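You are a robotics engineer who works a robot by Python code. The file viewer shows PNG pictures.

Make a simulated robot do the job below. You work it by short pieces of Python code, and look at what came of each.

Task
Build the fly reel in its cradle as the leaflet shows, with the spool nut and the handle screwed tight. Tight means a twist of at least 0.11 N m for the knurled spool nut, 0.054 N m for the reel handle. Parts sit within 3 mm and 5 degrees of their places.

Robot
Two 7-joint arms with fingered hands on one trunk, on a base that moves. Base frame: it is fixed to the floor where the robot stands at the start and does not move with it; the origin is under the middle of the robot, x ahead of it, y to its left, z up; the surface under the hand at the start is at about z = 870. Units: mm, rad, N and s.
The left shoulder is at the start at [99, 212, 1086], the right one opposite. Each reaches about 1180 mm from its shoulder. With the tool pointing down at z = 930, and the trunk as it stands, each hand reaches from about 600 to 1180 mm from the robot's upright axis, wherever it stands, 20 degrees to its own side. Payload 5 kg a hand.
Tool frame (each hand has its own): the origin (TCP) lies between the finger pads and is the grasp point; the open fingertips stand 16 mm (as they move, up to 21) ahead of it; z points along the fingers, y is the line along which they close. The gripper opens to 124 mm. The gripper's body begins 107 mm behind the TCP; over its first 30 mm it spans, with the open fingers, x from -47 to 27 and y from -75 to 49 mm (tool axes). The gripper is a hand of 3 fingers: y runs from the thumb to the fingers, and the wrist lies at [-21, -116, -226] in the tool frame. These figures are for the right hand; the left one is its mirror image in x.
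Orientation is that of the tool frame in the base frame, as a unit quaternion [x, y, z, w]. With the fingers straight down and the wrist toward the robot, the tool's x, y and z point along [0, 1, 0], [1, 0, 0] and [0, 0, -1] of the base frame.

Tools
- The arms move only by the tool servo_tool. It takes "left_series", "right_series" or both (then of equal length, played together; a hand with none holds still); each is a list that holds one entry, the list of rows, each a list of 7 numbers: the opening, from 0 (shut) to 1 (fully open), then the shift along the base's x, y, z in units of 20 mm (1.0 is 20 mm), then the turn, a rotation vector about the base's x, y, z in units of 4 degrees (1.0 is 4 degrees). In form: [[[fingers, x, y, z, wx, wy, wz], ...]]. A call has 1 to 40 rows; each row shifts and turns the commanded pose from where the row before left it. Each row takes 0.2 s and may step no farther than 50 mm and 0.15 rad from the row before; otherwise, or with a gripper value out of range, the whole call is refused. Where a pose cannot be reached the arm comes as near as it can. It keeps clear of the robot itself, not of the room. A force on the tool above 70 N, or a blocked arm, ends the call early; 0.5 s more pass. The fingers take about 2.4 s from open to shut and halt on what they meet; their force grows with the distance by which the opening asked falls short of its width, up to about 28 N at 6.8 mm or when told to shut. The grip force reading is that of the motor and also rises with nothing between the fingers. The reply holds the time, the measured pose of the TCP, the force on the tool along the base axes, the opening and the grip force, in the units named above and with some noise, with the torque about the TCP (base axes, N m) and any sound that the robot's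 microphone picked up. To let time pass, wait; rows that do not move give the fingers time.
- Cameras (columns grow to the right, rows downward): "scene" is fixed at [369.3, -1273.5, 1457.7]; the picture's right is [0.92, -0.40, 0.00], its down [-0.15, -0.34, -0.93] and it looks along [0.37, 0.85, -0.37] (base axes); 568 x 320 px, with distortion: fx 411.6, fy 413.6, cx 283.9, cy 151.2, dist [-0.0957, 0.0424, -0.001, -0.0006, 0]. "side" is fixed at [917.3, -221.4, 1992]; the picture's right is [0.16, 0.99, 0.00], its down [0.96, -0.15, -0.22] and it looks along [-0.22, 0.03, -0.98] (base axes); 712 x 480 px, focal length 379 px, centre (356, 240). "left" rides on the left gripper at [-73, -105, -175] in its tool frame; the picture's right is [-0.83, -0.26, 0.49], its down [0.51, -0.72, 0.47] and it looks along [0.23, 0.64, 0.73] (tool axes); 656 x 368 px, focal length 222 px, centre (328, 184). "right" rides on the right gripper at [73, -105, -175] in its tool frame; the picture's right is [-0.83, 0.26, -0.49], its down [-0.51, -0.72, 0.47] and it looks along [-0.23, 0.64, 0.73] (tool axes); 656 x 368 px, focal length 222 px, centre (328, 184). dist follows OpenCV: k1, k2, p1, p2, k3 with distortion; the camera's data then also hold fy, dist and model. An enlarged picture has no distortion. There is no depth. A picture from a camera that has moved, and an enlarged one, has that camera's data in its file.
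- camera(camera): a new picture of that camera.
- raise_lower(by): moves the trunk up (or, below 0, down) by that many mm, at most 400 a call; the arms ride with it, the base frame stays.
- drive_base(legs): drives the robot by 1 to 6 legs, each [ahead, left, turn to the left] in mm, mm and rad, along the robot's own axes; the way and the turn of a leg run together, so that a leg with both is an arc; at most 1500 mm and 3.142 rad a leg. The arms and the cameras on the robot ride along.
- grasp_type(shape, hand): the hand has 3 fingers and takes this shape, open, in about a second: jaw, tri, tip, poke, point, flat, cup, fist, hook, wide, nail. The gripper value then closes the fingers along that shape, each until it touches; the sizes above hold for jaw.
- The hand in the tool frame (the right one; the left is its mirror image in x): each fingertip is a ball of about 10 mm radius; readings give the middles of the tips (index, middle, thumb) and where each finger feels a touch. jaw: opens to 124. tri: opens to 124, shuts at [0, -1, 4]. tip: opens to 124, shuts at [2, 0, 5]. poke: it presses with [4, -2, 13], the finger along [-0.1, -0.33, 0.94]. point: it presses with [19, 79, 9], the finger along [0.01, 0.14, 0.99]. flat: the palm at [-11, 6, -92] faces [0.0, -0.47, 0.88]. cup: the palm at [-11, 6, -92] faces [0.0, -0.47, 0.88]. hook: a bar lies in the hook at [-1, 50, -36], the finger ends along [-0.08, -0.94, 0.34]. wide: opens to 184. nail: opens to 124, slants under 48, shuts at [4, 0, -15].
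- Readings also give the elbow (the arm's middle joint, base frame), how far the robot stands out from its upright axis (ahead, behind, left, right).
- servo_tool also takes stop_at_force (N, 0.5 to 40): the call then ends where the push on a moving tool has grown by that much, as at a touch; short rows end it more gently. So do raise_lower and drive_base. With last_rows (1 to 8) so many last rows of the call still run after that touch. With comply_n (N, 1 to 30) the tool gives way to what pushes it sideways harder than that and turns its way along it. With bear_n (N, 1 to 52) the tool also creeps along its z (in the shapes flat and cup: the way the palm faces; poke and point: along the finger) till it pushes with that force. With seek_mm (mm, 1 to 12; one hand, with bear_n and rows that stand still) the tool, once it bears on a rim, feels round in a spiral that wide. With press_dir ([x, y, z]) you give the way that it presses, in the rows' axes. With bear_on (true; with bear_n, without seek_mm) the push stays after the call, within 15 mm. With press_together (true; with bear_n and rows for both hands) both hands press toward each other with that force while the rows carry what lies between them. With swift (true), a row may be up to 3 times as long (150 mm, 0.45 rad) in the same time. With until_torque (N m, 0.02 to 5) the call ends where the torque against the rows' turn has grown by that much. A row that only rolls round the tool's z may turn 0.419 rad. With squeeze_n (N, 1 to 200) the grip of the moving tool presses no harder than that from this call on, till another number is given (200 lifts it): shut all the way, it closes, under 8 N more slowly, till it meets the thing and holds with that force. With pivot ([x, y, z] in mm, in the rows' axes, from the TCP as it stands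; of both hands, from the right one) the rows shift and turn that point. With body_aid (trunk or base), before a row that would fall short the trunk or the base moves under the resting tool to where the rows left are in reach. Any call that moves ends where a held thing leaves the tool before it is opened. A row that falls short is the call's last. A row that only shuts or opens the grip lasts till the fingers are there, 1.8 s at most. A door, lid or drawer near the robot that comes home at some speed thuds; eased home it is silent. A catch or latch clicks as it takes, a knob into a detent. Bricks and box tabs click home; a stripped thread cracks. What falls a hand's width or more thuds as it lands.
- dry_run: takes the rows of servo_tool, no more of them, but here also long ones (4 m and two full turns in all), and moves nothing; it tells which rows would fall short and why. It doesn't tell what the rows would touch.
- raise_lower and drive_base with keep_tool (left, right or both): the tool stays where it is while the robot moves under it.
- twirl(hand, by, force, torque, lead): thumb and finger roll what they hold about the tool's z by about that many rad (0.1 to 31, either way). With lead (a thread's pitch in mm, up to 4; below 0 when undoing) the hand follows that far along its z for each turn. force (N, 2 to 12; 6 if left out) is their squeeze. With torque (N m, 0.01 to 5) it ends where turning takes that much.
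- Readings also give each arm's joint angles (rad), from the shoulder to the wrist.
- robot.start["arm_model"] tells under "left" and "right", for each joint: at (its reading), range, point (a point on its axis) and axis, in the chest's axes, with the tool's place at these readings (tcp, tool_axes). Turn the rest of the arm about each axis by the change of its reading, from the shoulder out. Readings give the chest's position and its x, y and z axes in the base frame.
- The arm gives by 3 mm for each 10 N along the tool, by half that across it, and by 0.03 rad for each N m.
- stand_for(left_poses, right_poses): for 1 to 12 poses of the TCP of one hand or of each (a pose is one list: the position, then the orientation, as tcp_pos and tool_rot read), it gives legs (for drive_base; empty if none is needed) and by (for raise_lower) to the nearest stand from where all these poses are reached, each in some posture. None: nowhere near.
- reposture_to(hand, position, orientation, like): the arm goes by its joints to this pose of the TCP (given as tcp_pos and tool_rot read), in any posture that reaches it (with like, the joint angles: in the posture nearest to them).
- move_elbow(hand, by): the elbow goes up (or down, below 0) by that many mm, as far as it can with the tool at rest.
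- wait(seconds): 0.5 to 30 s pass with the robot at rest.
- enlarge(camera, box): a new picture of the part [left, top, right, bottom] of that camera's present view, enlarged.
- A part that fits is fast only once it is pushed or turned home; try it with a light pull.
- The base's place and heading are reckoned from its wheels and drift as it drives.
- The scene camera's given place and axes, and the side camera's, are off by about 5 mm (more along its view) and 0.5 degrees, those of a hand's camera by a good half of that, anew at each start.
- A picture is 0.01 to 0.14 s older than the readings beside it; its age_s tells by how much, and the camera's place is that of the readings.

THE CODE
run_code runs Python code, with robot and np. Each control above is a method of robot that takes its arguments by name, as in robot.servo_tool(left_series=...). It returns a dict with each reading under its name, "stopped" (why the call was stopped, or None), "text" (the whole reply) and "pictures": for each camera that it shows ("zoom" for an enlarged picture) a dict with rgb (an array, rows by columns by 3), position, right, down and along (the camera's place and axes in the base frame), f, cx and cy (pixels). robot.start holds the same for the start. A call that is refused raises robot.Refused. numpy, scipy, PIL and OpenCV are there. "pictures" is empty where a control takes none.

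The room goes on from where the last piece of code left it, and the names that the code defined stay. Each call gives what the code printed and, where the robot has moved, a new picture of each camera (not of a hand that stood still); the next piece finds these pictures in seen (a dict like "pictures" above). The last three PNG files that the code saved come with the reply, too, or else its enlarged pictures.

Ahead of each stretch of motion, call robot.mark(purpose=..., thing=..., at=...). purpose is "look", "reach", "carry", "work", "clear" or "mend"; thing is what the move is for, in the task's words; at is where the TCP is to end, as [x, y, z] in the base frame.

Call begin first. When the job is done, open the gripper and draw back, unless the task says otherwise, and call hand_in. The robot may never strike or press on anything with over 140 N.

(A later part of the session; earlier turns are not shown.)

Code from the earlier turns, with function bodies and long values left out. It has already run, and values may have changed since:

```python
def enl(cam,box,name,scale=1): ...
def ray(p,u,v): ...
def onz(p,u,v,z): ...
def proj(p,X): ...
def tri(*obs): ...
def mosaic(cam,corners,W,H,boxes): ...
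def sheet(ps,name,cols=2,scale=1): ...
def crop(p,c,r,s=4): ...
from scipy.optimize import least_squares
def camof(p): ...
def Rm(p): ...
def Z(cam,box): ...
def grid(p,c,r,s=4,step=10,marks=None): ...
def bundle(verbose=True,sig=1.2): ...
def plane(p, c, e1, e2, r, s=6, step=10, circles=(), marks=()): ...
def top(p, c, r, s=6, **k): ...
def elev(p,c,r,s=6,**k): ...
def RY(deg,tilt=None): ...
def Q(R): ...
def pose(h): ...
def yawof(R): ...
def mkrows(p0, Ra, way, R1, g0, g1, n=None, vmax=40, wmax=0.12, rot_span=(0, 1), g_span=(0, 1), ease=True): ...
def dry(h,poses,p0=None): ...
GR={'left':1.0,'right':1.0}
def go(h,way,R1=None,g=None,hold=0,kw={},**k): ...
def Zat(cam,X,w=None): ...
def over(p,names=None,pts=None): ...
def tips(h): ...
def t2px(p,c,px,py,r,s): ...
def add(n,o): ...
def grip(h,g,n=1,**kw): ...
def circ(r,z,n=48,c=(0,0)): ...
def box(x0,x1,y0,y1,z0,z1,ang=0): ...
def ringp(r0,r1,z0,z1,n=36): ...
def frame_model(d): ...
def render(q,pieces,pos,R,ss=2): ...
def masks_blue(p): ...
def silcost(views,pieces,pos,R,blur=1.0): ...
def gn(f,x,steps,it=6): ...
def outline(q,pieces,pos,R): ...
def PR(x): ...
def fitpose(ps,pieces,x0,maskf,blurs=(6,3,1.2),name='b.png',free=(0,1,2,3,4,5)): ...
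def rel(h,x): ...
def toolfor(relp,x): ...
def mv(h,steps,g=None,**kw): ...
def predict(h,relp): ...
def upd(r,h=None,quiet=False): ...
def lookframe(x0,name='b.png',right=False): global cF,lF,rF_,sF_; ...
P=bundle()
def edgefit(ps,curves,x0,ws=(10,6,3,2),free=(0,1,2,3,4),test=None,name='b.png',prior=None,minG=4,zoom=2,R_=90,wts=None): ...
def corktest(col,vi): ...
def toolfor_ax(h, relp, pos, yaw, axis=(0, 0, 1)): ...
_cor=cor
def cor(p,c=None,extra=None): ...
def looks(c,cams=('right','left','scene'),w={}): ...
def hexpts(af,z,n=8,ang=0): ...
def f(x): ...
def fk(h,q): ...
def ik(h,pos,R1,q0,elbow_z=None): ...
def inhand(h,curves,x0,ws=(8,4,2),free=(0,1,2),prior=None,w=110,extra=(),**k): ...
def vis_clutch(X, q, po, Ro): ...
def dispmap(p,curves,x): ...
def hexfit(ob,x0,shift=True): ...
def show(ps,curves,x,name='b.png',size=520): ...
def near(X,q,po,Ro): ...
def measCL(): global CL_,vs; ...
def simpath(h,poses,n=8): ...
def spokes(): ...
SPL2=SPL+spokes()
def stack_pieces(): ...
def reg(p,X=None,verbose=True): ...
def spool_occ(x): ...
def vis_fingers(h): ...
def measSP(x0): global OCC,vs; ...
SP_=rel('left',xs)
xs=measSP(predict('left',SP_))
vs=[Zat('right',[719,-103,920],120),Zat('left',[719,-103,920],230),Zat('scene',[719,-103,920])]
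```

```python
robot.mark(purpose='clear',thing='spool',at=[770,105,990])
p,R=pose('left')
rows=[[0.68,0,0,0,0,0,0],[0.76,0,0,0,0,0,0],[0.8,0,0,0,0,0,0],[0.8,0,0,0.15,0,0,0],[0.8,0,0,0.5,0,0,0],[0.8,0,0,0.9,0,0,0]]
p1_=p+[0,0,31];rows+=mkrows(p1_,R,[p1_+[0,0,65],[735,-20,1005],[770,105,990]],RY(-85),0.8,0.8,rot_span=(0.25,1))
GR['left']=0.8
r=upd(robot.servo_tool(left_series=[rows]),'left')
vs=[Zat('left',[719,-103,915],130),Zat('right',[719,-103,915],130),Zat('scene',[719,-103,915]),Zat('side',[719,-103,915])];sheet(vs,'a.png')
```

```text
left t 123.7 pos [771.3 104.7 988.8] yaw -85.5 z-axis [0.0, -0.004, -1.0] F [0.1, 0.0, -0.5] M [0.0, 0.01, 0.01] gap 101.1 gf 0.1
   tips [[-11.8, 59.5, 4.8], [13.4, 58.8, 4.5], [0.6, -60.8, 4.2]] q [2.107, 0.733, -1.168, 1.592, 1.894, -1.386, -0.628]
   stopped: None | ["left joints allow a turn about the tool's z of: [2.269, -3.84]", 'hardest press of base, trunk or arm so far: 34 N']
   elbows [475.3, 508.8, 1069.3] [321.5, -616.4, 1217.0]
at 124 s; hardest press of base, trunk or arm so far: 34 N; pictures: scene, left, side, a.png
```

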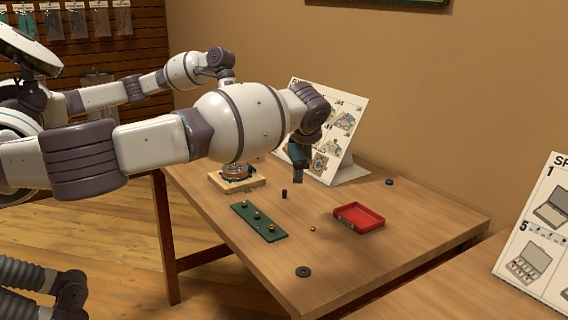

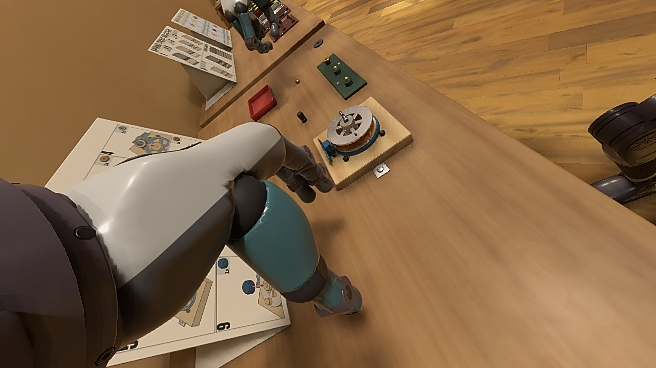

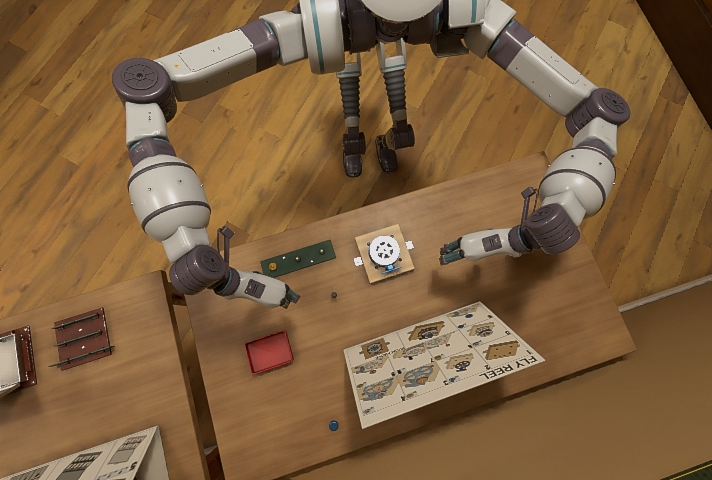

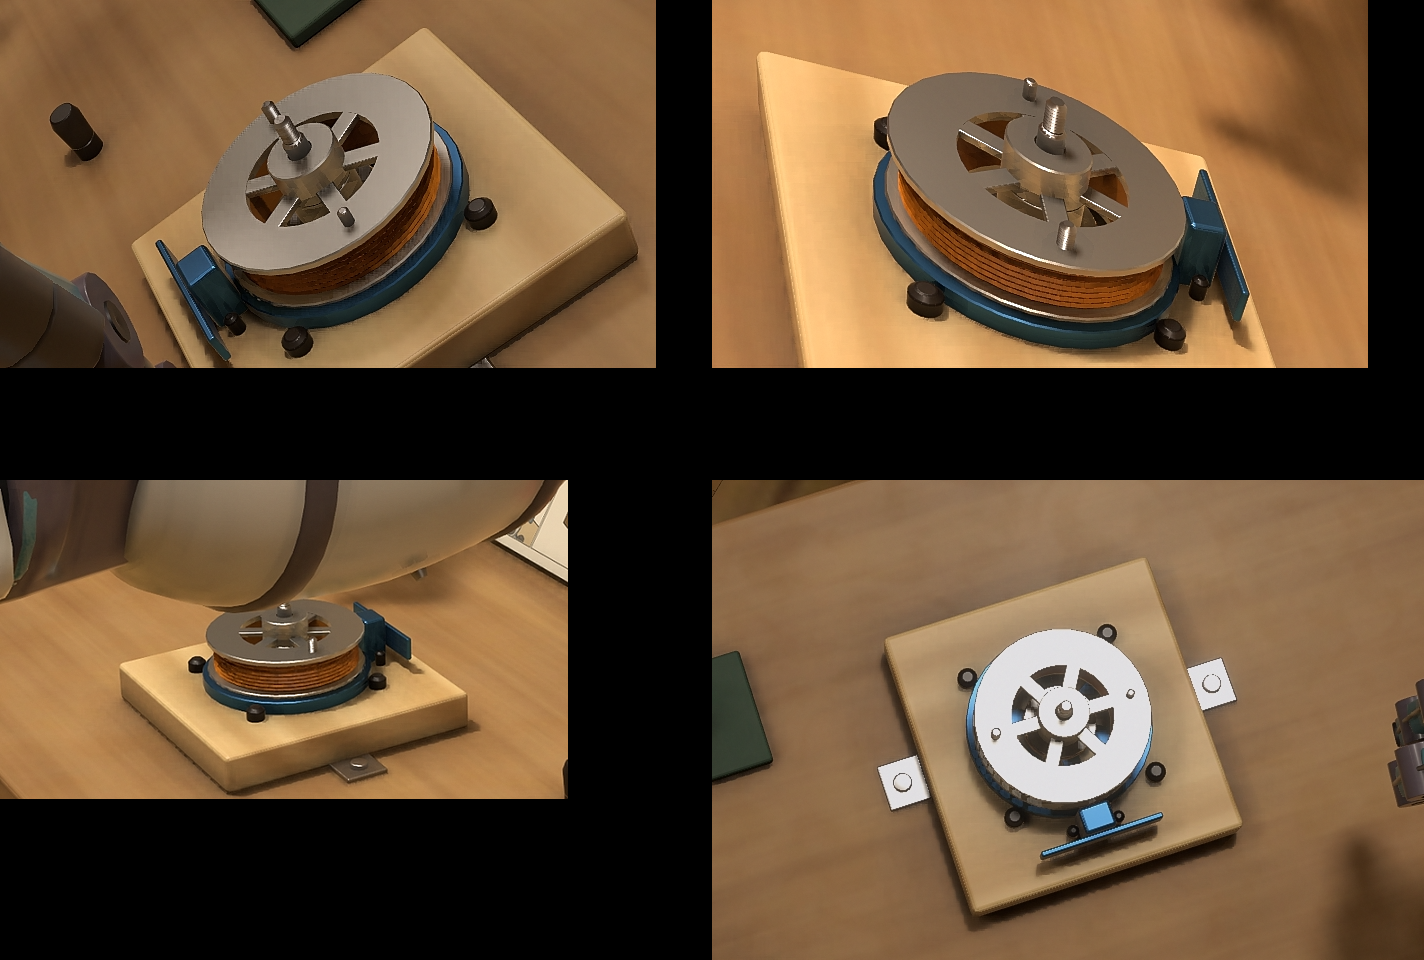

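```python
SPL4=SPL2+[dict(pts=circ(42.5,-21.3,120),vis=near)]
xs=edgefit([vs[3]],SPL2,np.r_[719,-104.5,922.3,0,0,-81],ws=(6,3,2),free=(0,1,5),name=None);print('side only',xs)
xs=edgefit(vs,SPL4,xs,ws=(8,5,3,2),free=range(6),prior=(xs,[3,3,3,2,2,2]),name='b.png');print(xs)
XS=xs.copy()
def regs(p,X=None,curves=None,ws=(10,6,3,2),verbose=True):
    # turn the view slightly so that the spool, at its known place, fits
    X=XS if X is None else X;p.pop('extra',None);q=cor(p);d=X[:3]-q['position'];D=np.linalg.norm(d)
    x=edgefit([p],SPL4 if curves is None else curves,X,ws=ws,free=(0,1),name=None)
    u0=proj(q,X[:3]);u1=proj(q,x[:3])
    s=least_squares(lambda e:proj(_cor(p,None,np.r_[0,0,0,e,0]),X[:3])-u1,[0,0]);p['extra']=np.r_[0,0,0,s.x,0]
    if verbose: print(p['cam'],'reg mm',s.x*D)
    return p
for v in vs: regs(v)
po,Ro=PR(XS);pin=po+Ro@[-34,0,6.5];stud=po+Ro@[34,0,8.5];print(pin,stud)
sheet([top(v,pin,8,25,step=2) for v in (vs[0],vs[1],vs[3])]+[elev(vs[0],pin,8,25,step=2)]+[top(v,stud,8,25,step=2) for v in (vs[0],vs[1],vs[3])]+[elev(vs[1],stud,8,25,step=2)],'a.png',cols=4)
rc=Zat('right',P['cw']);lc=Zat('left',P['cw']);cc=Zat('scene',P['cw']);sc_=Zat('side',P['cw'])
sheet([elev(cc,P['cw'],12,20,step=2),elev(lc,P['cw'],12,20,step=2),top(rc,P['cw']+[0,0,1.5],12,20,step=2,circles=(6.5,))],'c.png',cols=3)
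```

```text
n [120, 54, 47, 24, 4, 4, 4, 4, 4, 4, 4, 4, 4, 4, 4, 4] med res 0.25
side only [ 718.67 -105.7   922.3     0.      0.    -82.17]
n [107, 45, 42, 14, 4, 4, 3, 4, 4, 4, 3, 2, 3, 4, 4, 4, 45, 120, 53, 46, 23, 4, 4, 4, 4, 4, 2, 4, 1, 4, 4, 4, 4, 46, 118, 55, 37, 24, 4, 4, 4, 4, 4, 2, 2, 3, 4, 4, 4, 4, 50, 120, 53, 47, 24, 4, 4, 4, 4, 4, 4, 4, 4, 4, 4, 4, 4, 0] med res 0.69
[ 718.89 -105.83  922.66    0.36   -0.42  -82.08]
n [120, 56, 48, 23, 4, 4, 4, 4, 4, 4, 4, 4, 4, 4, 4, 4, 45] med res 0.50
left reg mm [0.51 1.91]
n [120, 53, 45, 23, 4, 4, 4, 4, 4, 2, 4, 1, 4, 4, 4, 4, 46] med res 0.73
right reg mm [-0.01 -0.14]
n [119, 52, 37, 24, 4, 4, 4, 4, 4, 2, 2, 3, 4, 4, 4, 3, 50] med res 0.78
scene reg mm [0.49 0.5 ]
n [120, 54, 47, 24, 4, 4, 4, 4, 4, 4, 4, 4, 4, 4, 4, 4, 0] med res 0.25
side reg mm [-0.16 -0.06]
[714.16 -72.19 929.34] [ 723.52 -139.55  930.99]
at 124 s; hardest press of base, trunk or arm so far: 34 N; pictures: b.png, a.png, c.png
```

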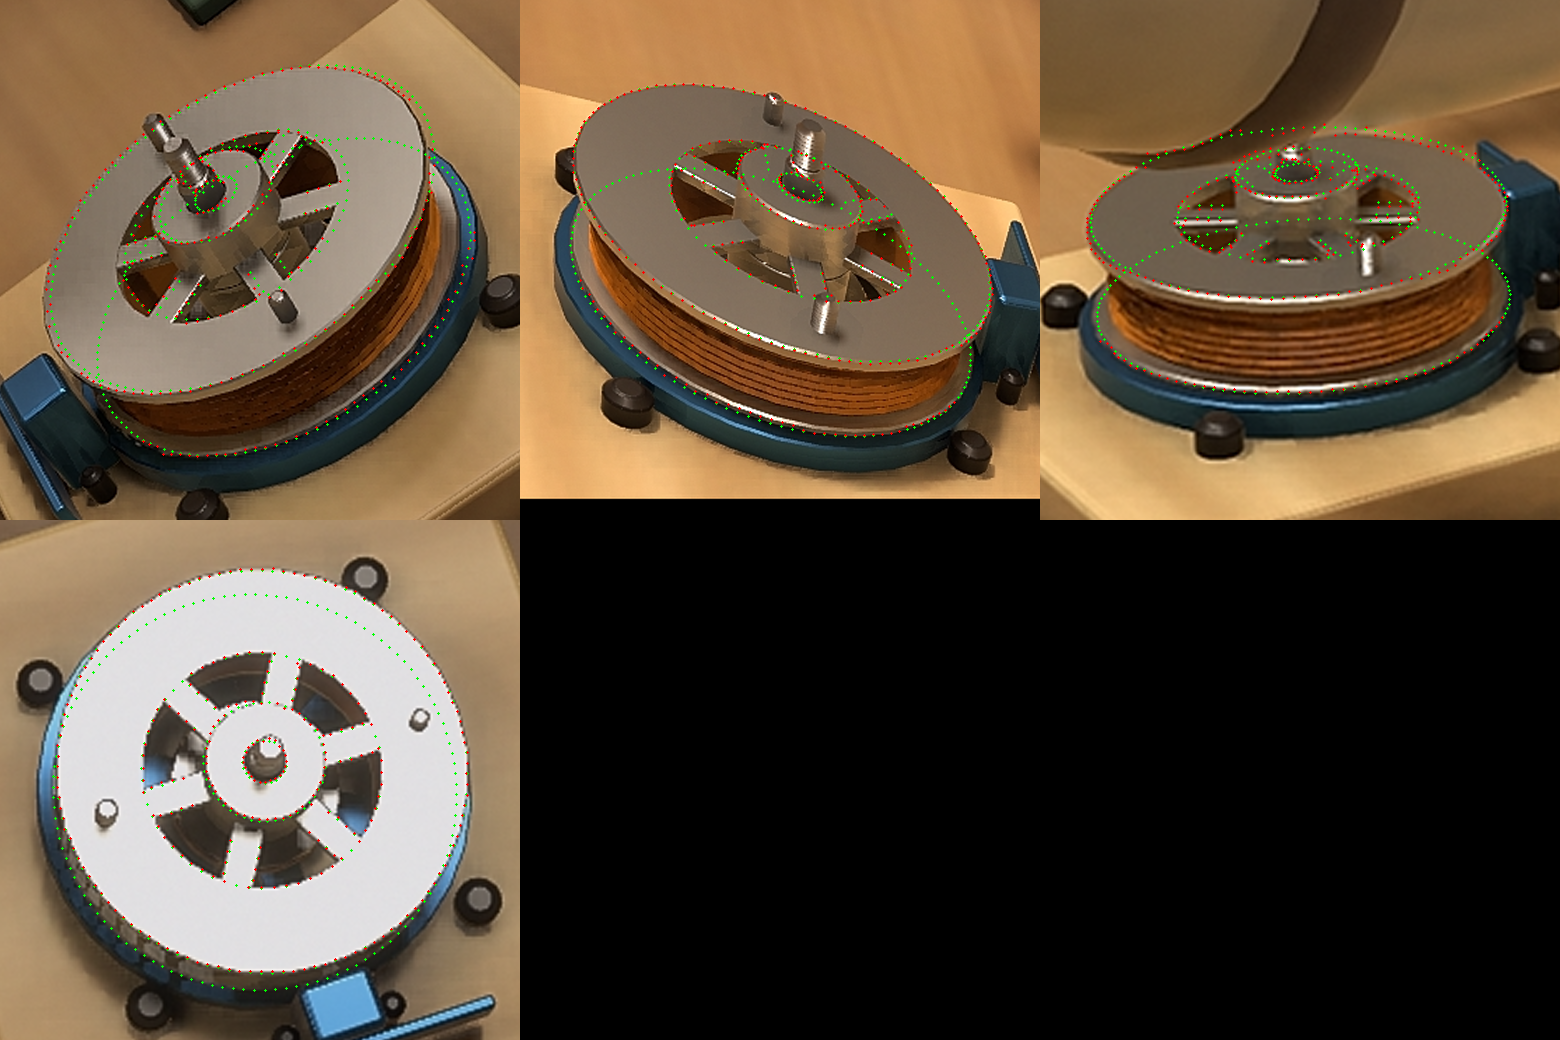

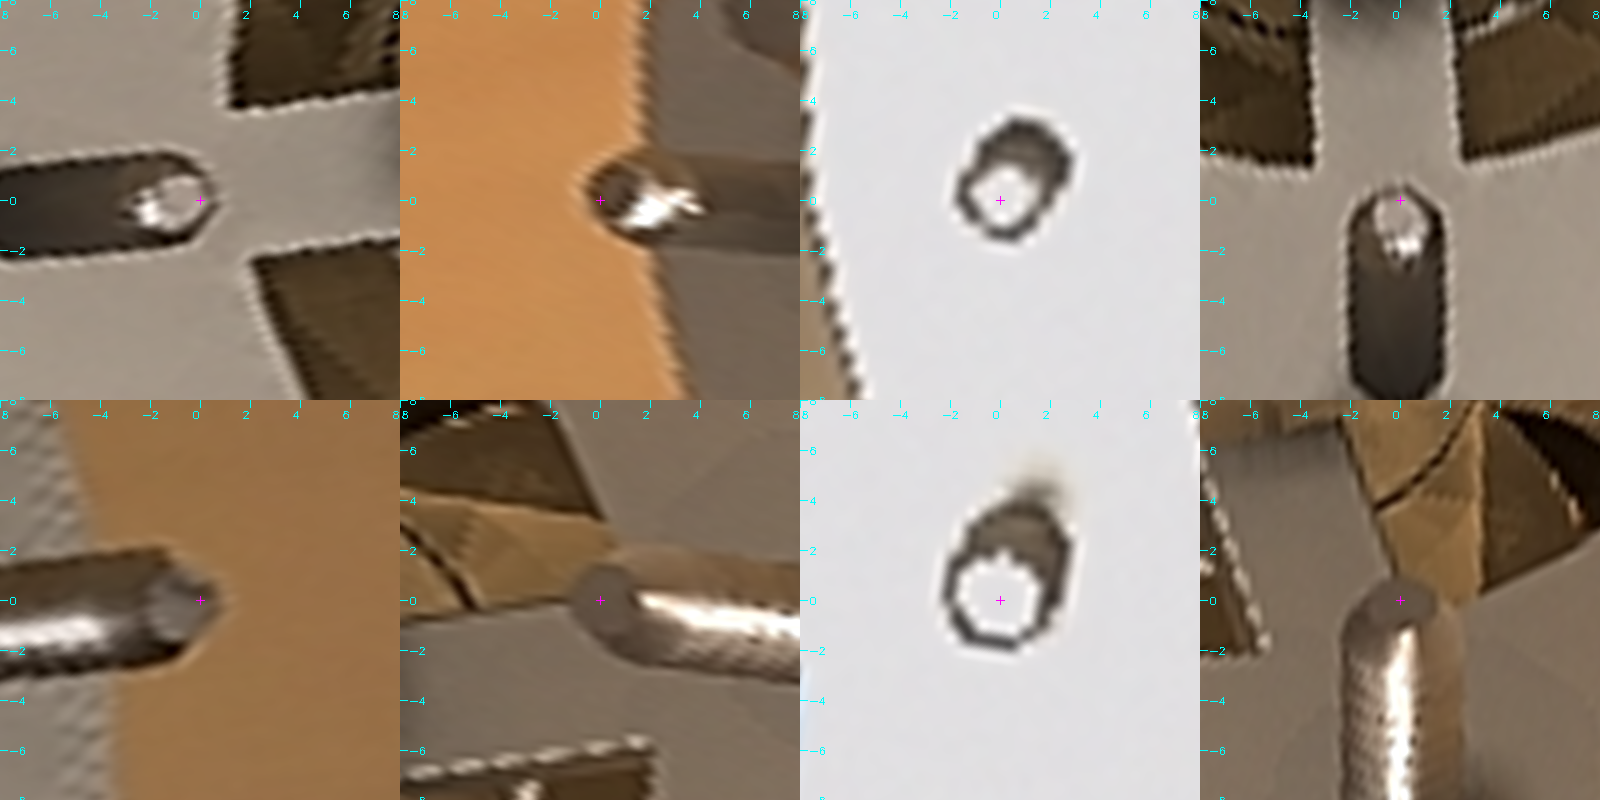

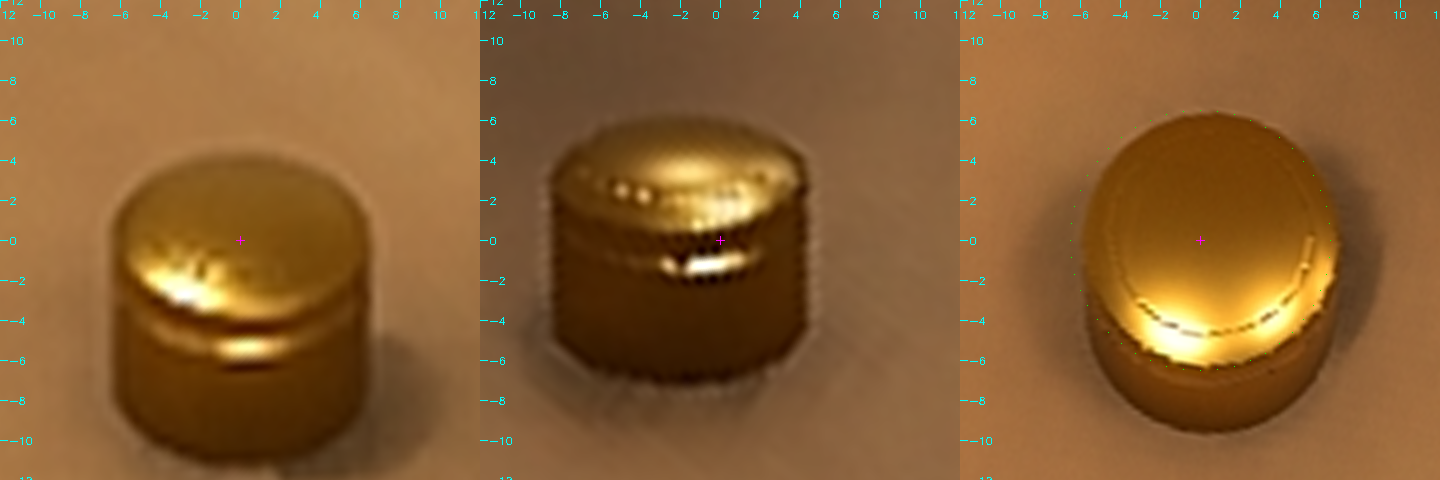

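```python
for yw in (10,25,40):
    print(yw);simpath('right',[([814,-462,910],RY(yw)),([814,-462,868],RY(yw)),([780,-300,970],RY(yw)),([714,-75,940],RY(yw)),([714,-75,918],RY(yw))])
print(dry('right',[([814,-462,910],RY(20)),([814,-462,868],RY(20)),([780,-300,970],RY(20)),([714,-75,940],RY(20)),([714,-75,918],RY(20))]))
```

```text
10
[ 814 -462  910] q [-0.21  2.03  0.68  1.66  1.68 -0.72  0.3 ] elbow [ 289. -630. 1224.] err 0.0
[ 814 -462  868] q [-0.26  2.03  0.66  1.66  1.63 -0.65  0.33] elbow [ 296. -630. 1214.] err 0.0
[ 780 -300  970] q [-0.11  2.18  0.71  1.89  1.53 -0.79  0.73] elbow [ 315. -589. 1290.] err 0.0
[714 -75 940] q [-0.19  2.52  0.84  2.1   1.29 -0.85  1.39] elbow [ 408. -469. 1348.] err 0.0
[714 -75 918] q [-0.22  2.52  0.83  2.11  1.23 -0.84  1.43] elbow [ 417. -468. 1338.] err 0.0
25
[ 814 -462  910] q [-0.29  2.01  0.78  1.58  1.94 -0.75 -0.17] elbow [ 293. -634. 1206.] err 0.0
[ 814 -462  868] q [-0.35  2.01  0.77  1.58  1.92 -0.68 -0.17] elbow [ 299. -634. 1194.] err 0.0
[ 780 -300  970] q [-0.15  2.15  0.75  1.84  1.76 -0.74  0.29] elbow [ 313. -599. 1273.] err 0.0
[714 -75 940] q [-0.18  2.48  0.81  2.07  1.39 -0.68  1.04] elbow [ 399. -486. 1342.] err 0.0
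[714 -75 918] q [-0.21  2.48  0.8   2.08  1.33 -0.67  1.09] elbow [ 408. -484. 1333.] err 0.0
40
[ 814 -462  910] q [-0.4   2.02  0.9   1.48  2.16 -0.86 -0.59] elbow [ 306. -631. 1190.] err 0.0
[ 814 -462  868] q [-0.45  2.01  0.89  1.48  2.16 -0.8  -0.62] elbow [ 311. -632. 1178.] err 0.0
[ 780 -300  970] q [-0.23  2.12  0.85  1.76  2.   -0.78 -0.16] elbow [ 321. -604. 1250.] err 0.0
[714 -75 940] q [-0.18  2.46  0.78  2.02  1.65 -0.54  0.57] elbow [ 396. -494. 1337.] err 0.0
[714 -75 918] q [-0.21  2.47  0.76  2.03  1.58 -0.51  0.62] elbow [ 403. -491. 1331.] err 0.0
every row is in reach
right fingertips at the last pose, as now bent (base frame): [[733.0, -62.0, 932.0], [714.0, -88.0, 974.0], [691.0, -80.0, 934.0]]
at 124 s; hardest press of base, trunk or arm so far: 34 N; pictures: scene, side
```

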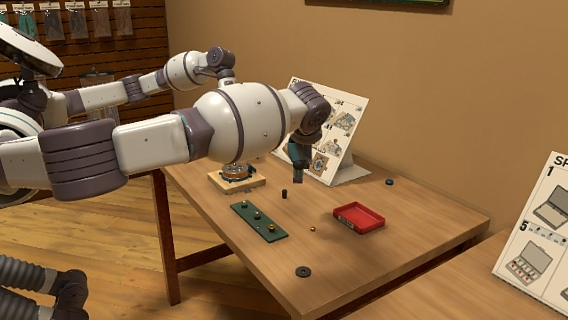

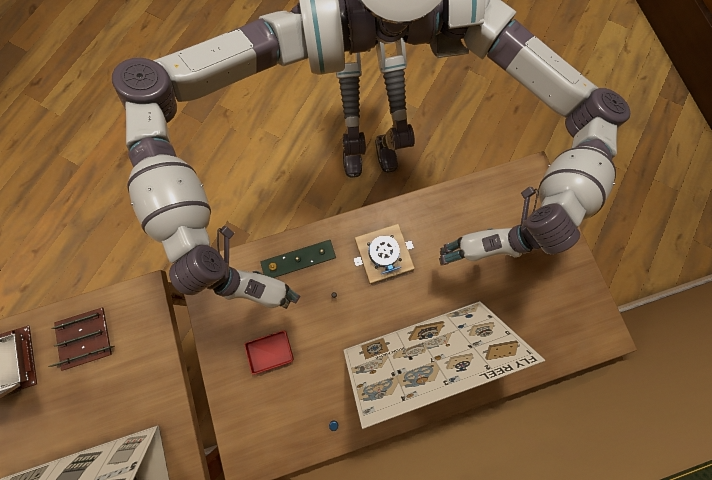

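```python
Rg=RY(28);cw=np.array([814.5,-462.6,878.3])
tg=cw-Rg@np.array([4.0,-0.9,0]);tg[2]=888
robot.mark(purpose='reach',thing='counterweight',at=[tg[0],tg[1],866.5])
r=go('right',[tg+[0,0,70],tg+[0,0,30],tg],Rg,g=0.2,vmax=25,rot_span=(0,0.8))
def brass(col,vi): return (col[:,0]>1.15*col[:,1])&(col[:,1]>2.2*col[:,2])
def far(X,q,po,Ro):
    L=(X-po)@Ro;o=(q['position']-po)@Ro;n=L.copy();n[:,2]=0;n/=np.linalg.norm(n,axis=1)[:,None];d=o-L;d[:,2]=0;d/=np.linalg.norm(d,axis=1)[:,None]
    return ((n*d).sum(1)<0.1)
def near2(X,q,po,Ro): return ~far(X,q,po,Ro)
CW=[dict(pts=circ(6.35,7.2,60),vis=far),dict(pts=circ(6.4,0.2,60),vis=near2)]
xw0=np.r_[cw[:2],870.5,0,0,0]
xw=edgefit([rc,cc,sc_],CW,xw0,ws=(6,3,2),free=(0,1,2),name='a.png');print(xw)
z,x=inhand('right',CW,xw,ws=(12,6,3,2),free=(0,1));print(x,rel('right',x)[0])
```

```text
right t 125.7 pos [ 816.1 -465.5  887.9] yaw 28.0 z-axis [-0.003, -0.001, -1.0] F [0.5, 0.1, -0.4] M [-0.03, 0.01, -0.02] gap 26.0 gf 0.0
   tips [[4.7, 22.8, -14.8], [-13.3, -3.3, -57.2], [3.2, -22.8, -17.5]] q [-0.34, 2.011, 0.794, 1.555, 1.993, -0.733, -0.278]
   stopped: None | ["right joints allow a turn about the tool's z of: [3.316, -2.618]", 'hardest press of base, trunk or arm so far: 34 N']
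   elbows [477.5, 506.7, 1071.4] [301.6, -633.3, 1199.2]
n [33, 27, 32, 28, 0, 3] med res 0.48
[ 814.51 -462.88  869.93    0.      0.      0.  ]
n [23, 21] med res 0.66
[ 813.93 -464.09  869.93    0.      0.      0.  ] [ 2.25 -1.2  17.98]
at 126 s; hardest press of base, trunk or arm so far: 34 N; pictures: scene, right, side, a.png, b.png
```

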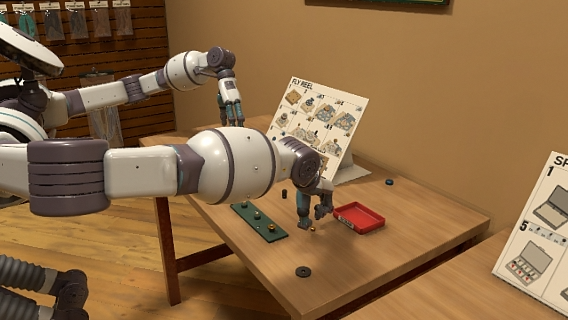

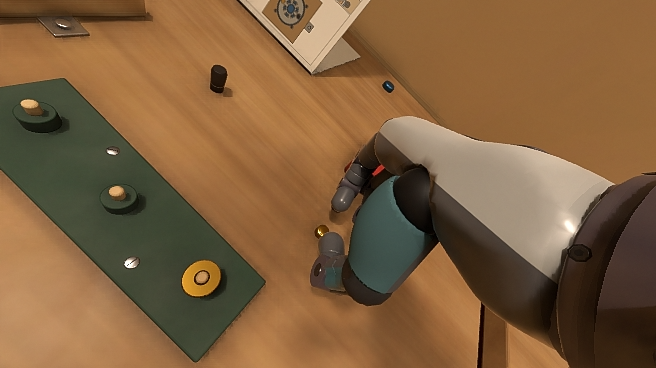

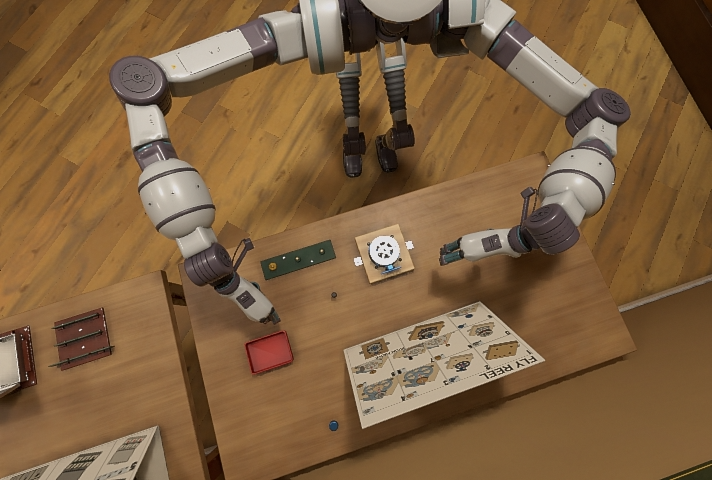

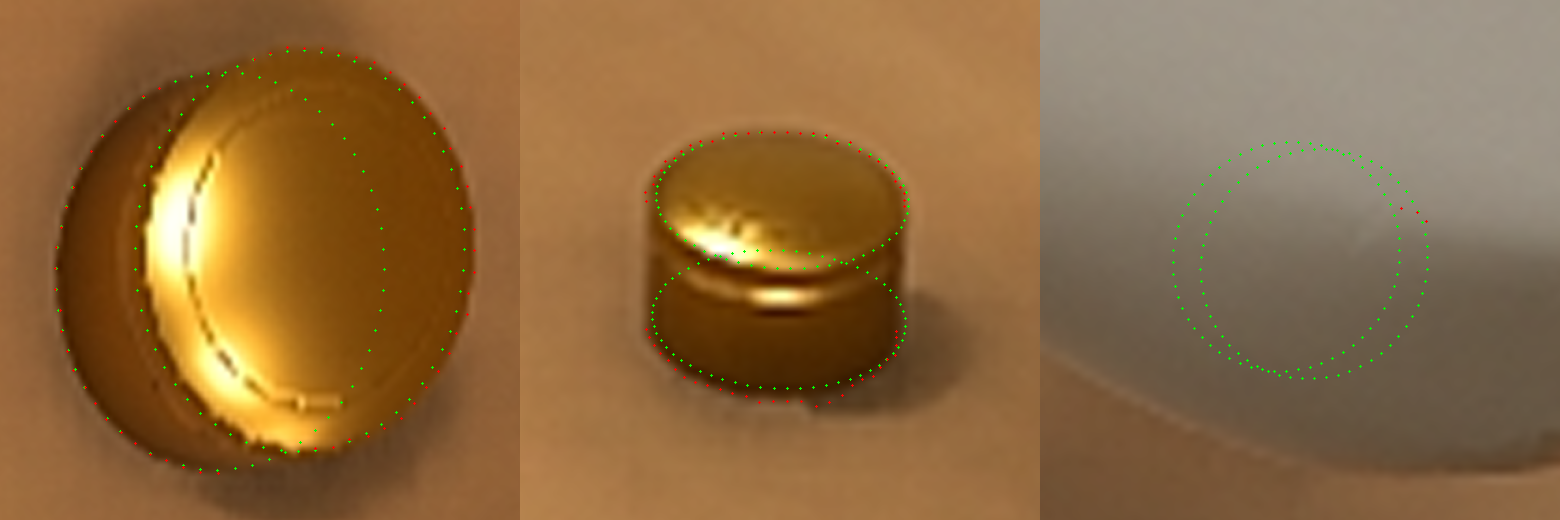

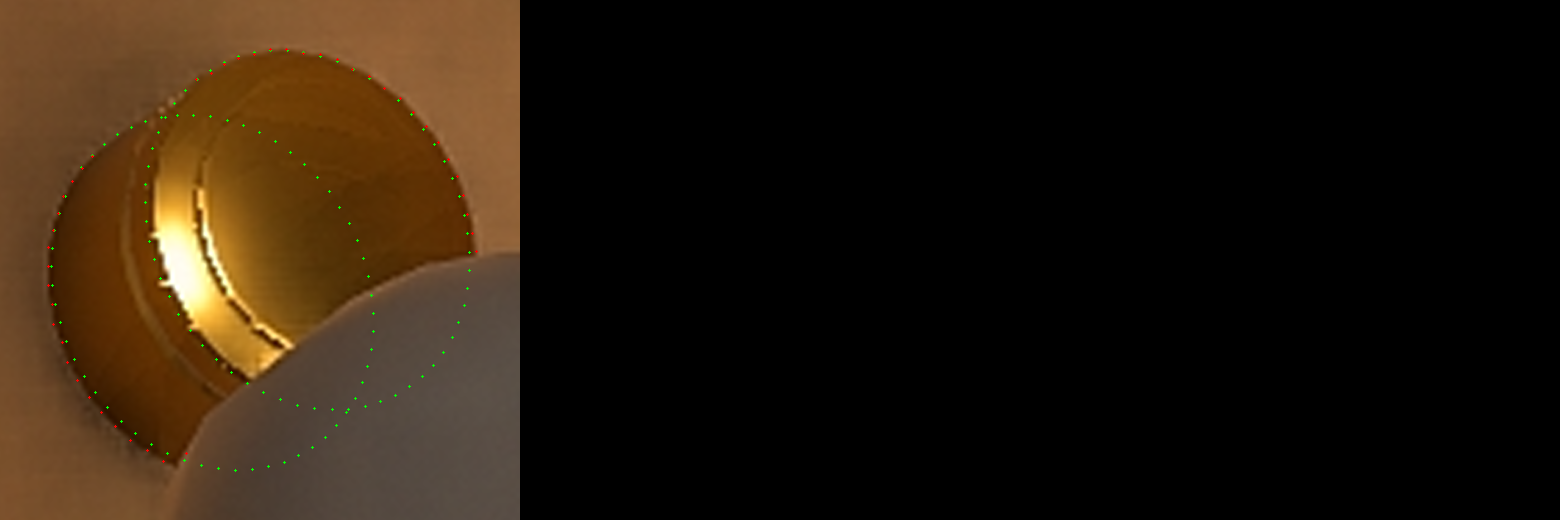

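```python
p,R=pose('right');d=R@np.array([-1.4,-0.8,0])
r=mv('right',[[d[0]/2,d[1]/2,-5],[d[0]/2,d[1]/2,-6],[0,0,-5],[0,0,-3]])
r=mv('right',[[0,0,0]]*6,bear_n=3)
p,R=pose('right');x0=np.r_[(p+R@[3.9,-0.5,-4.3]),0,0,0]
z,x=inhand('right',CW,x0,ws=(14,6,3,2),free=(0,1));print(x,rel('right',x)[0])
```

```text
right t 126.8 pos [ 816.8 -466.9  868.5] yaw 28.0 z-axis [0.0, 0.0, -1.0] F [-0.2, -0.2, -0.2] M [0.01, -0.02, 0.01] gap 26.0 gf 0.1
   tips [[4.7, 22.8, -14.8], [-13.3, -3.3, -57.2], [3.2, -22.8, -17.5]] q [-0.367, 2.011, 0.789, 1.553, 1.993, -0.702, -0.288]
   stopped: None | ["right joints allow a turn about the tool's z of: [3.316, -2.618]", 'hardest press of base, trunk or arm so far: 34 N']
   elbows [476.4, 506.8, 1072.1] [302.8, -634.9, 1192.3]
right t 128.2 pos [ 818.  -467.   864.5] yaw 28.0 z-axis [0.001, 0.002, -1.0] F [0.5, -0.1, 3.4] M [0.08, -0.05, -0.03] gap 24.8 gf 0.0
   tips [[4.9, 21.4, -14.7], [-13.3, -3.3, -57.2], [3.2, -22.8, -17.5]] q [-0.375, 2.011, 0.789, 1.552, 1.995, -0.691, -0.291]
   stopped: None | ['left_mean force: [-0.15, 0.07, 0.32]', 'right_mean force: [0.52, -0.01, 1.13]', 'right_touch: [[10.2, 17.0, -4.8], -, -]', "right joints allow a turn about the tool's z of: [3.316, -2.618]", 'hardest press of base, trunk or arm so far: 34 N']
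   elbows [476.4, 506.8, 1072.1] [305.3, -638.9, 1189.9]
n [33, 27] med res 0.98
[ 814.68 -463.43  868.8     0.      0.      0.  ] [ 4.72 -1.24 -4.3 ]
at 128 s; hardest press of base, trunk or arm so far: 34 N; pictures: scene, right, side, b.png
```

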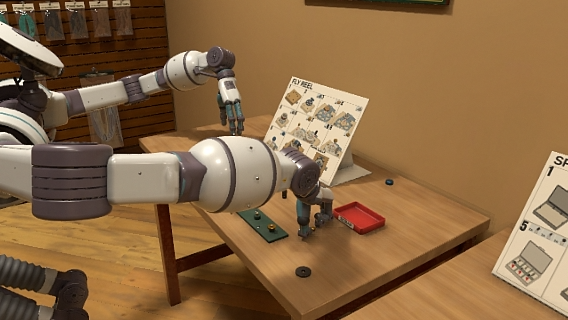

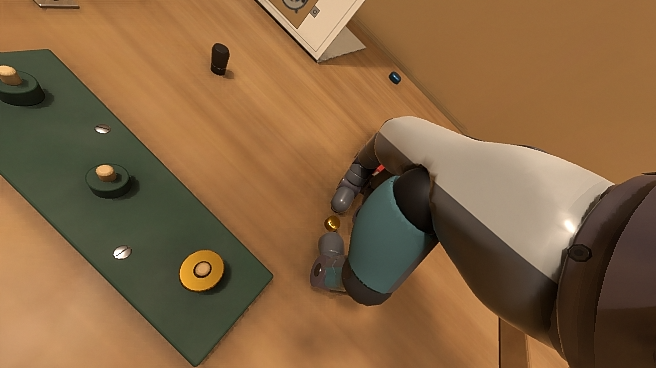

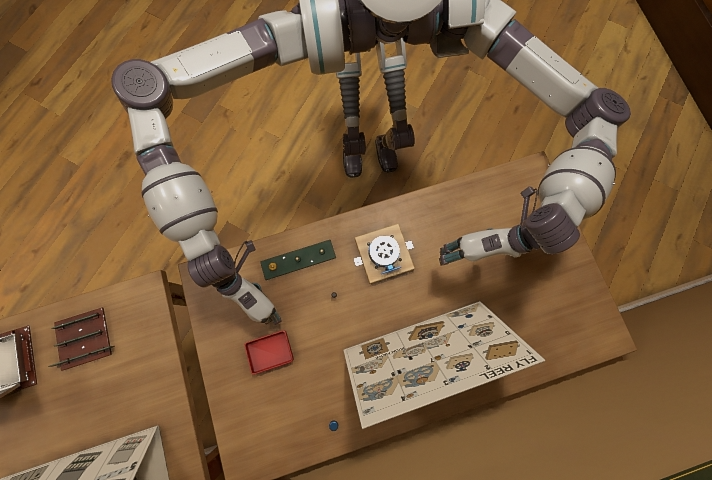

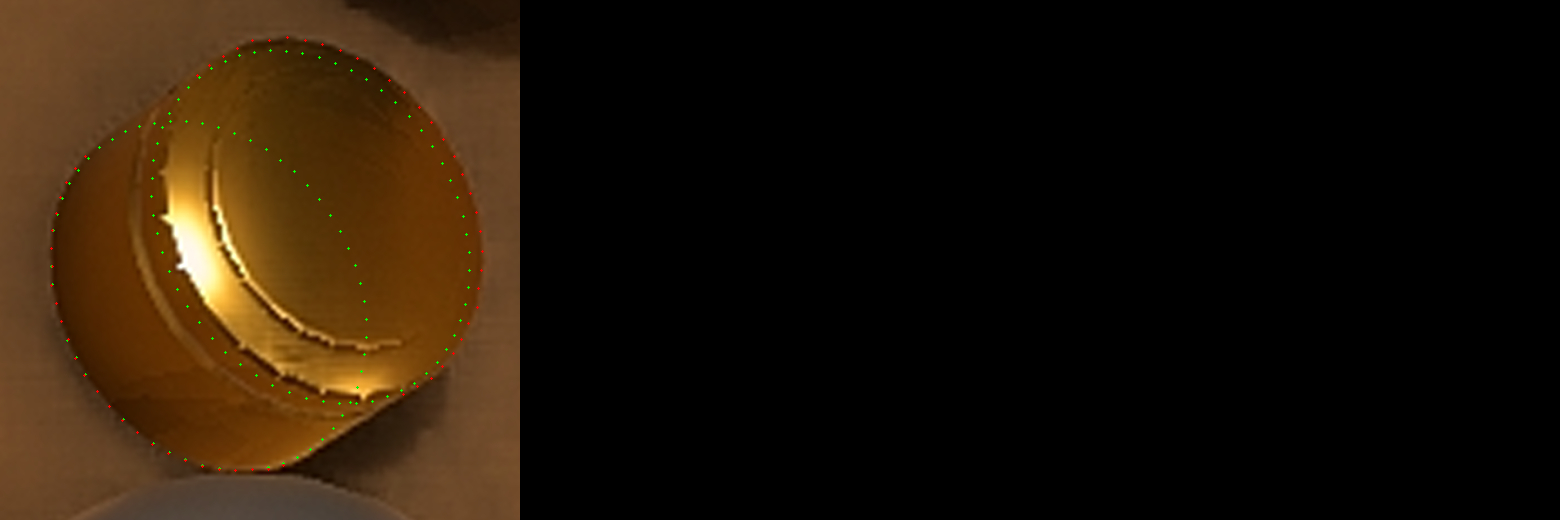

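```python
CW=[dict(pts=circ(6.4,7.7,60),vis=far),dict(pts=circ(6.4,0.2,60),vis=near2)]
r=grip('right',0.0,4,squeeze_n=5,bear_n=3)
robot.mark(purpose='carry',thing='counterweight',at=[716,-75,918])
r=mv('right',[[0,0,3],[0,0,6],[0,0,6],[0,0,0]])
p,R=pose('right');c=p+R@[4,-1,-8]
vs=[Zat('right',c),Zat('scene',c),Zat('left',c)]
sheet([crop(vs[0],(328,184),90,3),crop(vs[1],(284,160),45,6),crop(vs[2],(328,184),45,6)],'a.png',cols=3)
```

```text
right t 130.2 pos [ 817.7 -467.4  864.3] yaw 28.0 z-axis [0.0, 0.0, -1.0] F [-0.2, 0.5, 2.9] M [0.0, -0.01, -0.05] gap 7.5 gf 4.8
   tips [[6.5, 11.6, -15.4], [-12.8, -3.6, -66.8], [2.5, -16.2, -17.0]] q [-0.375, 2.011, 0.789, 1.552, 1.995, -0.695, -0.291]
   stopped: None | ['left_mean force: [-0.03, -0.2, 0.07]', 'right_mean force: [0.26, -0.12, 2.8]', 'right_touch: [[7.2, 5.9, -11.1], -, [3.2, -7.7, -12.9]]', "right joints allow a turn about the tool's z of: [3.316, -2.618]", 'hardest press of base, trunk or arm so far: 34 N']
   elbows [476.3, 506.8, 1068.8] [305.3, -638.9, 1189.9]
right t 131.5 pos [ 817.4 -466.5  878.5] yaw 28.0 z-axis [0.0, 0.0, -1.0] F [0.3, 0.5, -0.8] M [0.0, -0.02, 0.04] gap 4.4 gf 2.6
   tips [[6.1, 10.0, -13.5], [-12.7, -3.9, -66.8], [3.3, -14.9, -17.1]] q [-0.353, 2.011, 0.791, 1.552, 1.995, -0.717, -0.286]
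   stopped: None | ['right_touch: [[3.4, 5.3, -6.4], -, [4.9, -8.4, -6.0]]', "right joints allow a turn about the tool's z of: [3.316, -2.618]", 'hardest press of base, trunk or arm so far: 34 N']
   elbows [476.3, 506.8, 1068.8] [303.5, -635.3, 1192.4]
at 131 s; hardest press of base, trunk or arm so far: 34 N; pictures: scene, right, side, a.png
```

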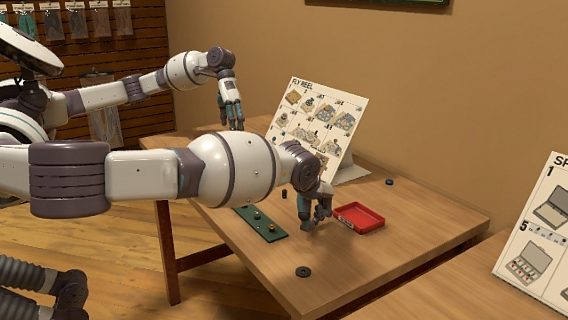

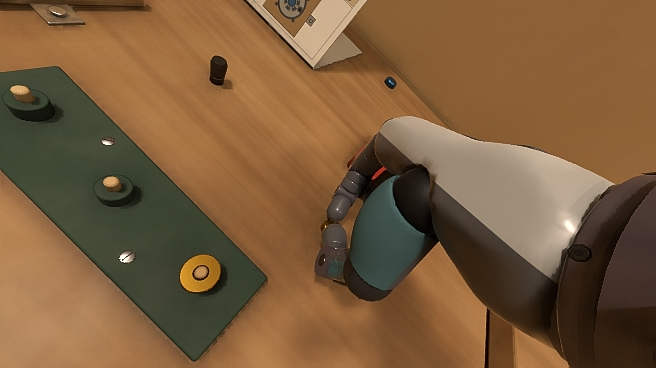

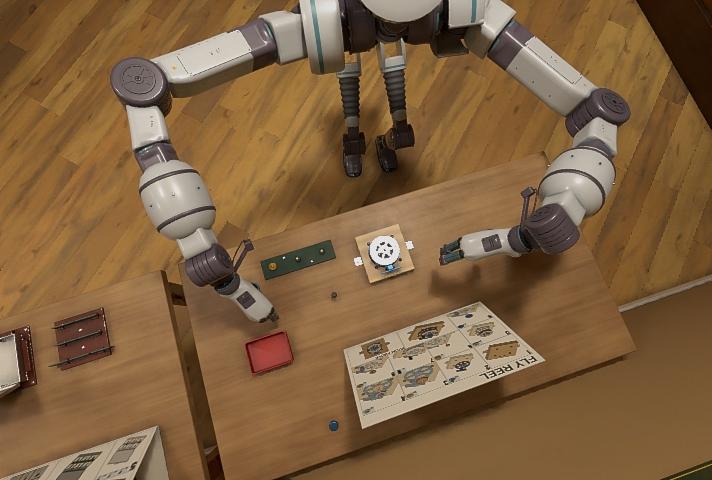

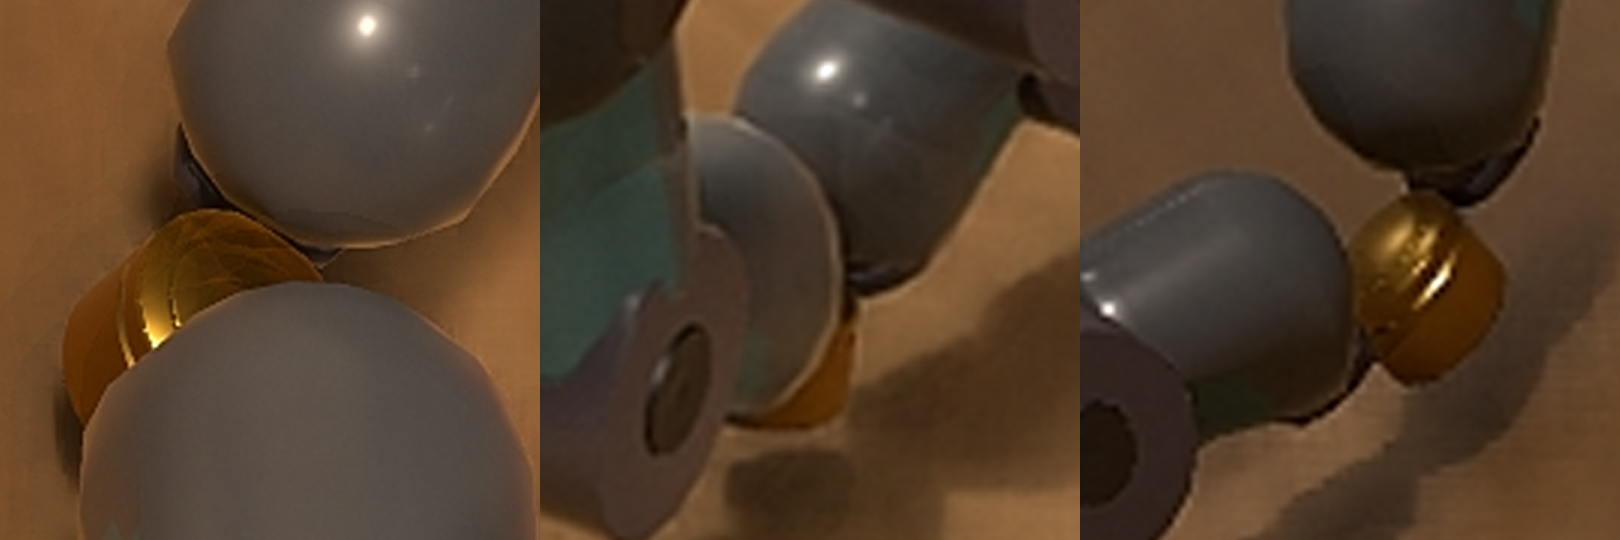

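```python
vs=[Zat('right',c),Zat('scene',c),Zat('left',c)]
def brassvis(X,q,po,Ro):
    return np.ones(len(X),bool)
x0=np.r_[p+R@[4.3,-1.7,1.0],0,0,0]
show(vs,[dict(pts=circ(6.4,7.7,40)),dict(pts=circ(6.4,0.2,40))],x0)
sheet([crop(vs[0],(328,184),90,3),crop(vs[1],(284,160),45,6),crop(vs[2],(328,184),45,6)],'a.png',cols=3)
for v in vs: print(v['age_s'],[ (proj(cor(v),c+d)-proj(cor(v),c)).round(1) for d in (R[:,0],R[:,1],R[:,2])])
```

```text
0.031 [array([-5.3, -3. ]), array([ 1.6, -5.3]), array([-3.2,  2.2])]
0.064 [array([-1.9, -0.7]), array([ 1.3, -1. ]), array([-0.1,  2. ])]
0.024 [array([0.9, 0.3]), array([-1.4,  1.5]), array([1.2, 1.7])]
at 131 s; hardest press of base, trunk or arm so far: 34 N; pictures: b.png, a.png
```

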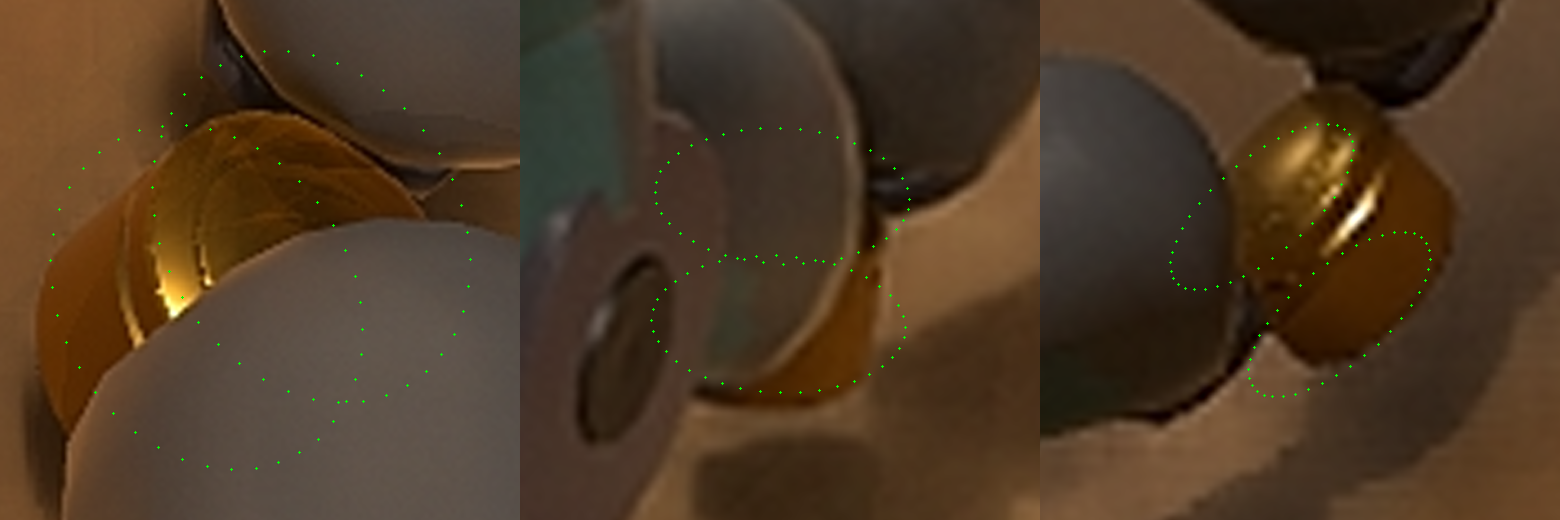

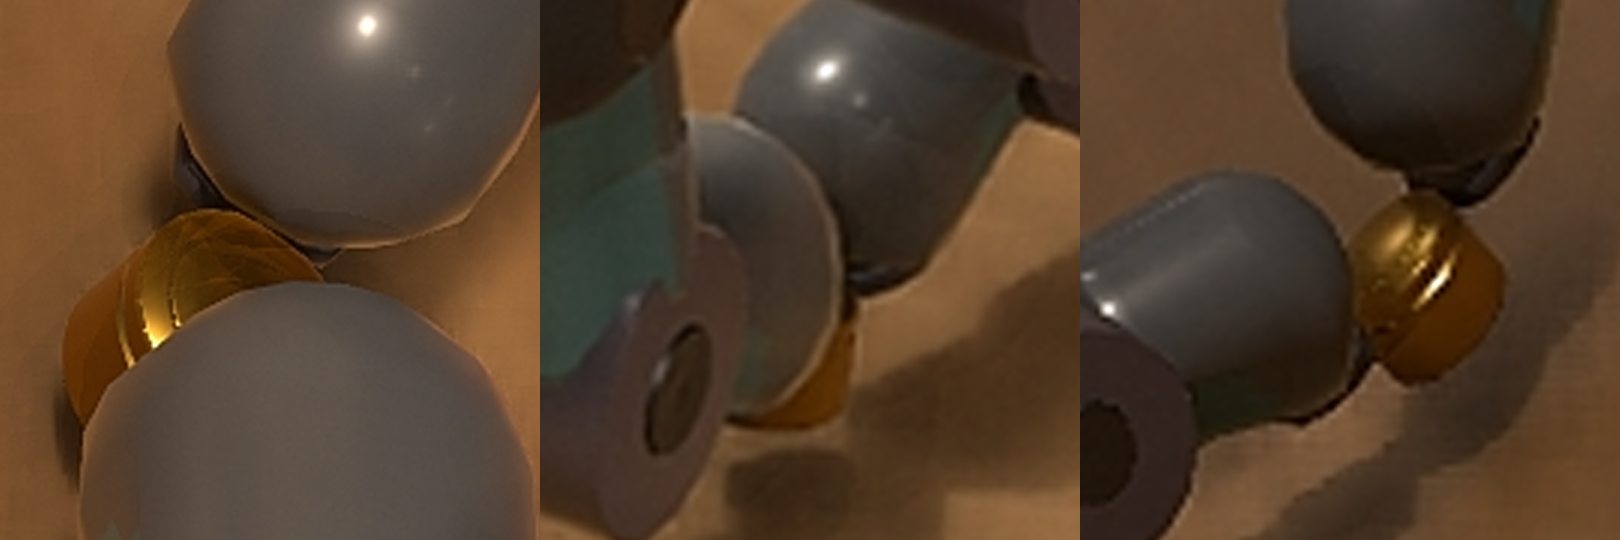

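```python
r=upd(robot.wait(seconds=1.0),'right')
vs2=[Zat('right',c),Zat('scene',c),Zat('left',c)]
sheet([crop(vs2[0],(328,184),90,3),crop(vs2[1],(284,160),45,6),crop(vs2[2],(328,184),45,6)],'a.png',cols=3)
print([float(np.abs(a['rgb'].astype(float)-b['rgb']).mean()) for a,b in zip(vs,vs2)])
```

```text
right t 132.5 pos [ 817.5 -466.4  878.5] yaw 28.0 z-axis [0.0, 0.0, -1.0] F [-0.5, -0.2, -0.4] M [0.05, 0.0, 0.01] gap 3.1 gf 2.8
   tips [[6.1, 10.0, -13.5], [-12.7, -3.9, -66.8], [2.7, -14.7, -16.3]] q [-0.353, 2.011, 0.791, 1.552, 1.995, -0.717, -0.286]
   stopped: None | ['left_mean force: [-0.07, 0.24, -0.03]', 'right_mean force: [0.36, -0.02, -0.22]', 'right_touch: [[3.7, 3.7, -4.9], -, [5.4, -8.9, -5.7]]', 'hardest press of base, trunk or arm so far: 34 N']
   elbows [476.3, 506.8, 1068.8] [303.5, -635.3, 1192.4]
[10.717028157034287, 1.3904311448629079, 1.6276276400671617]
at 132 s; hardest press of base, trunk or arm so far: 34 N; pictures: scene, side, a.png
```

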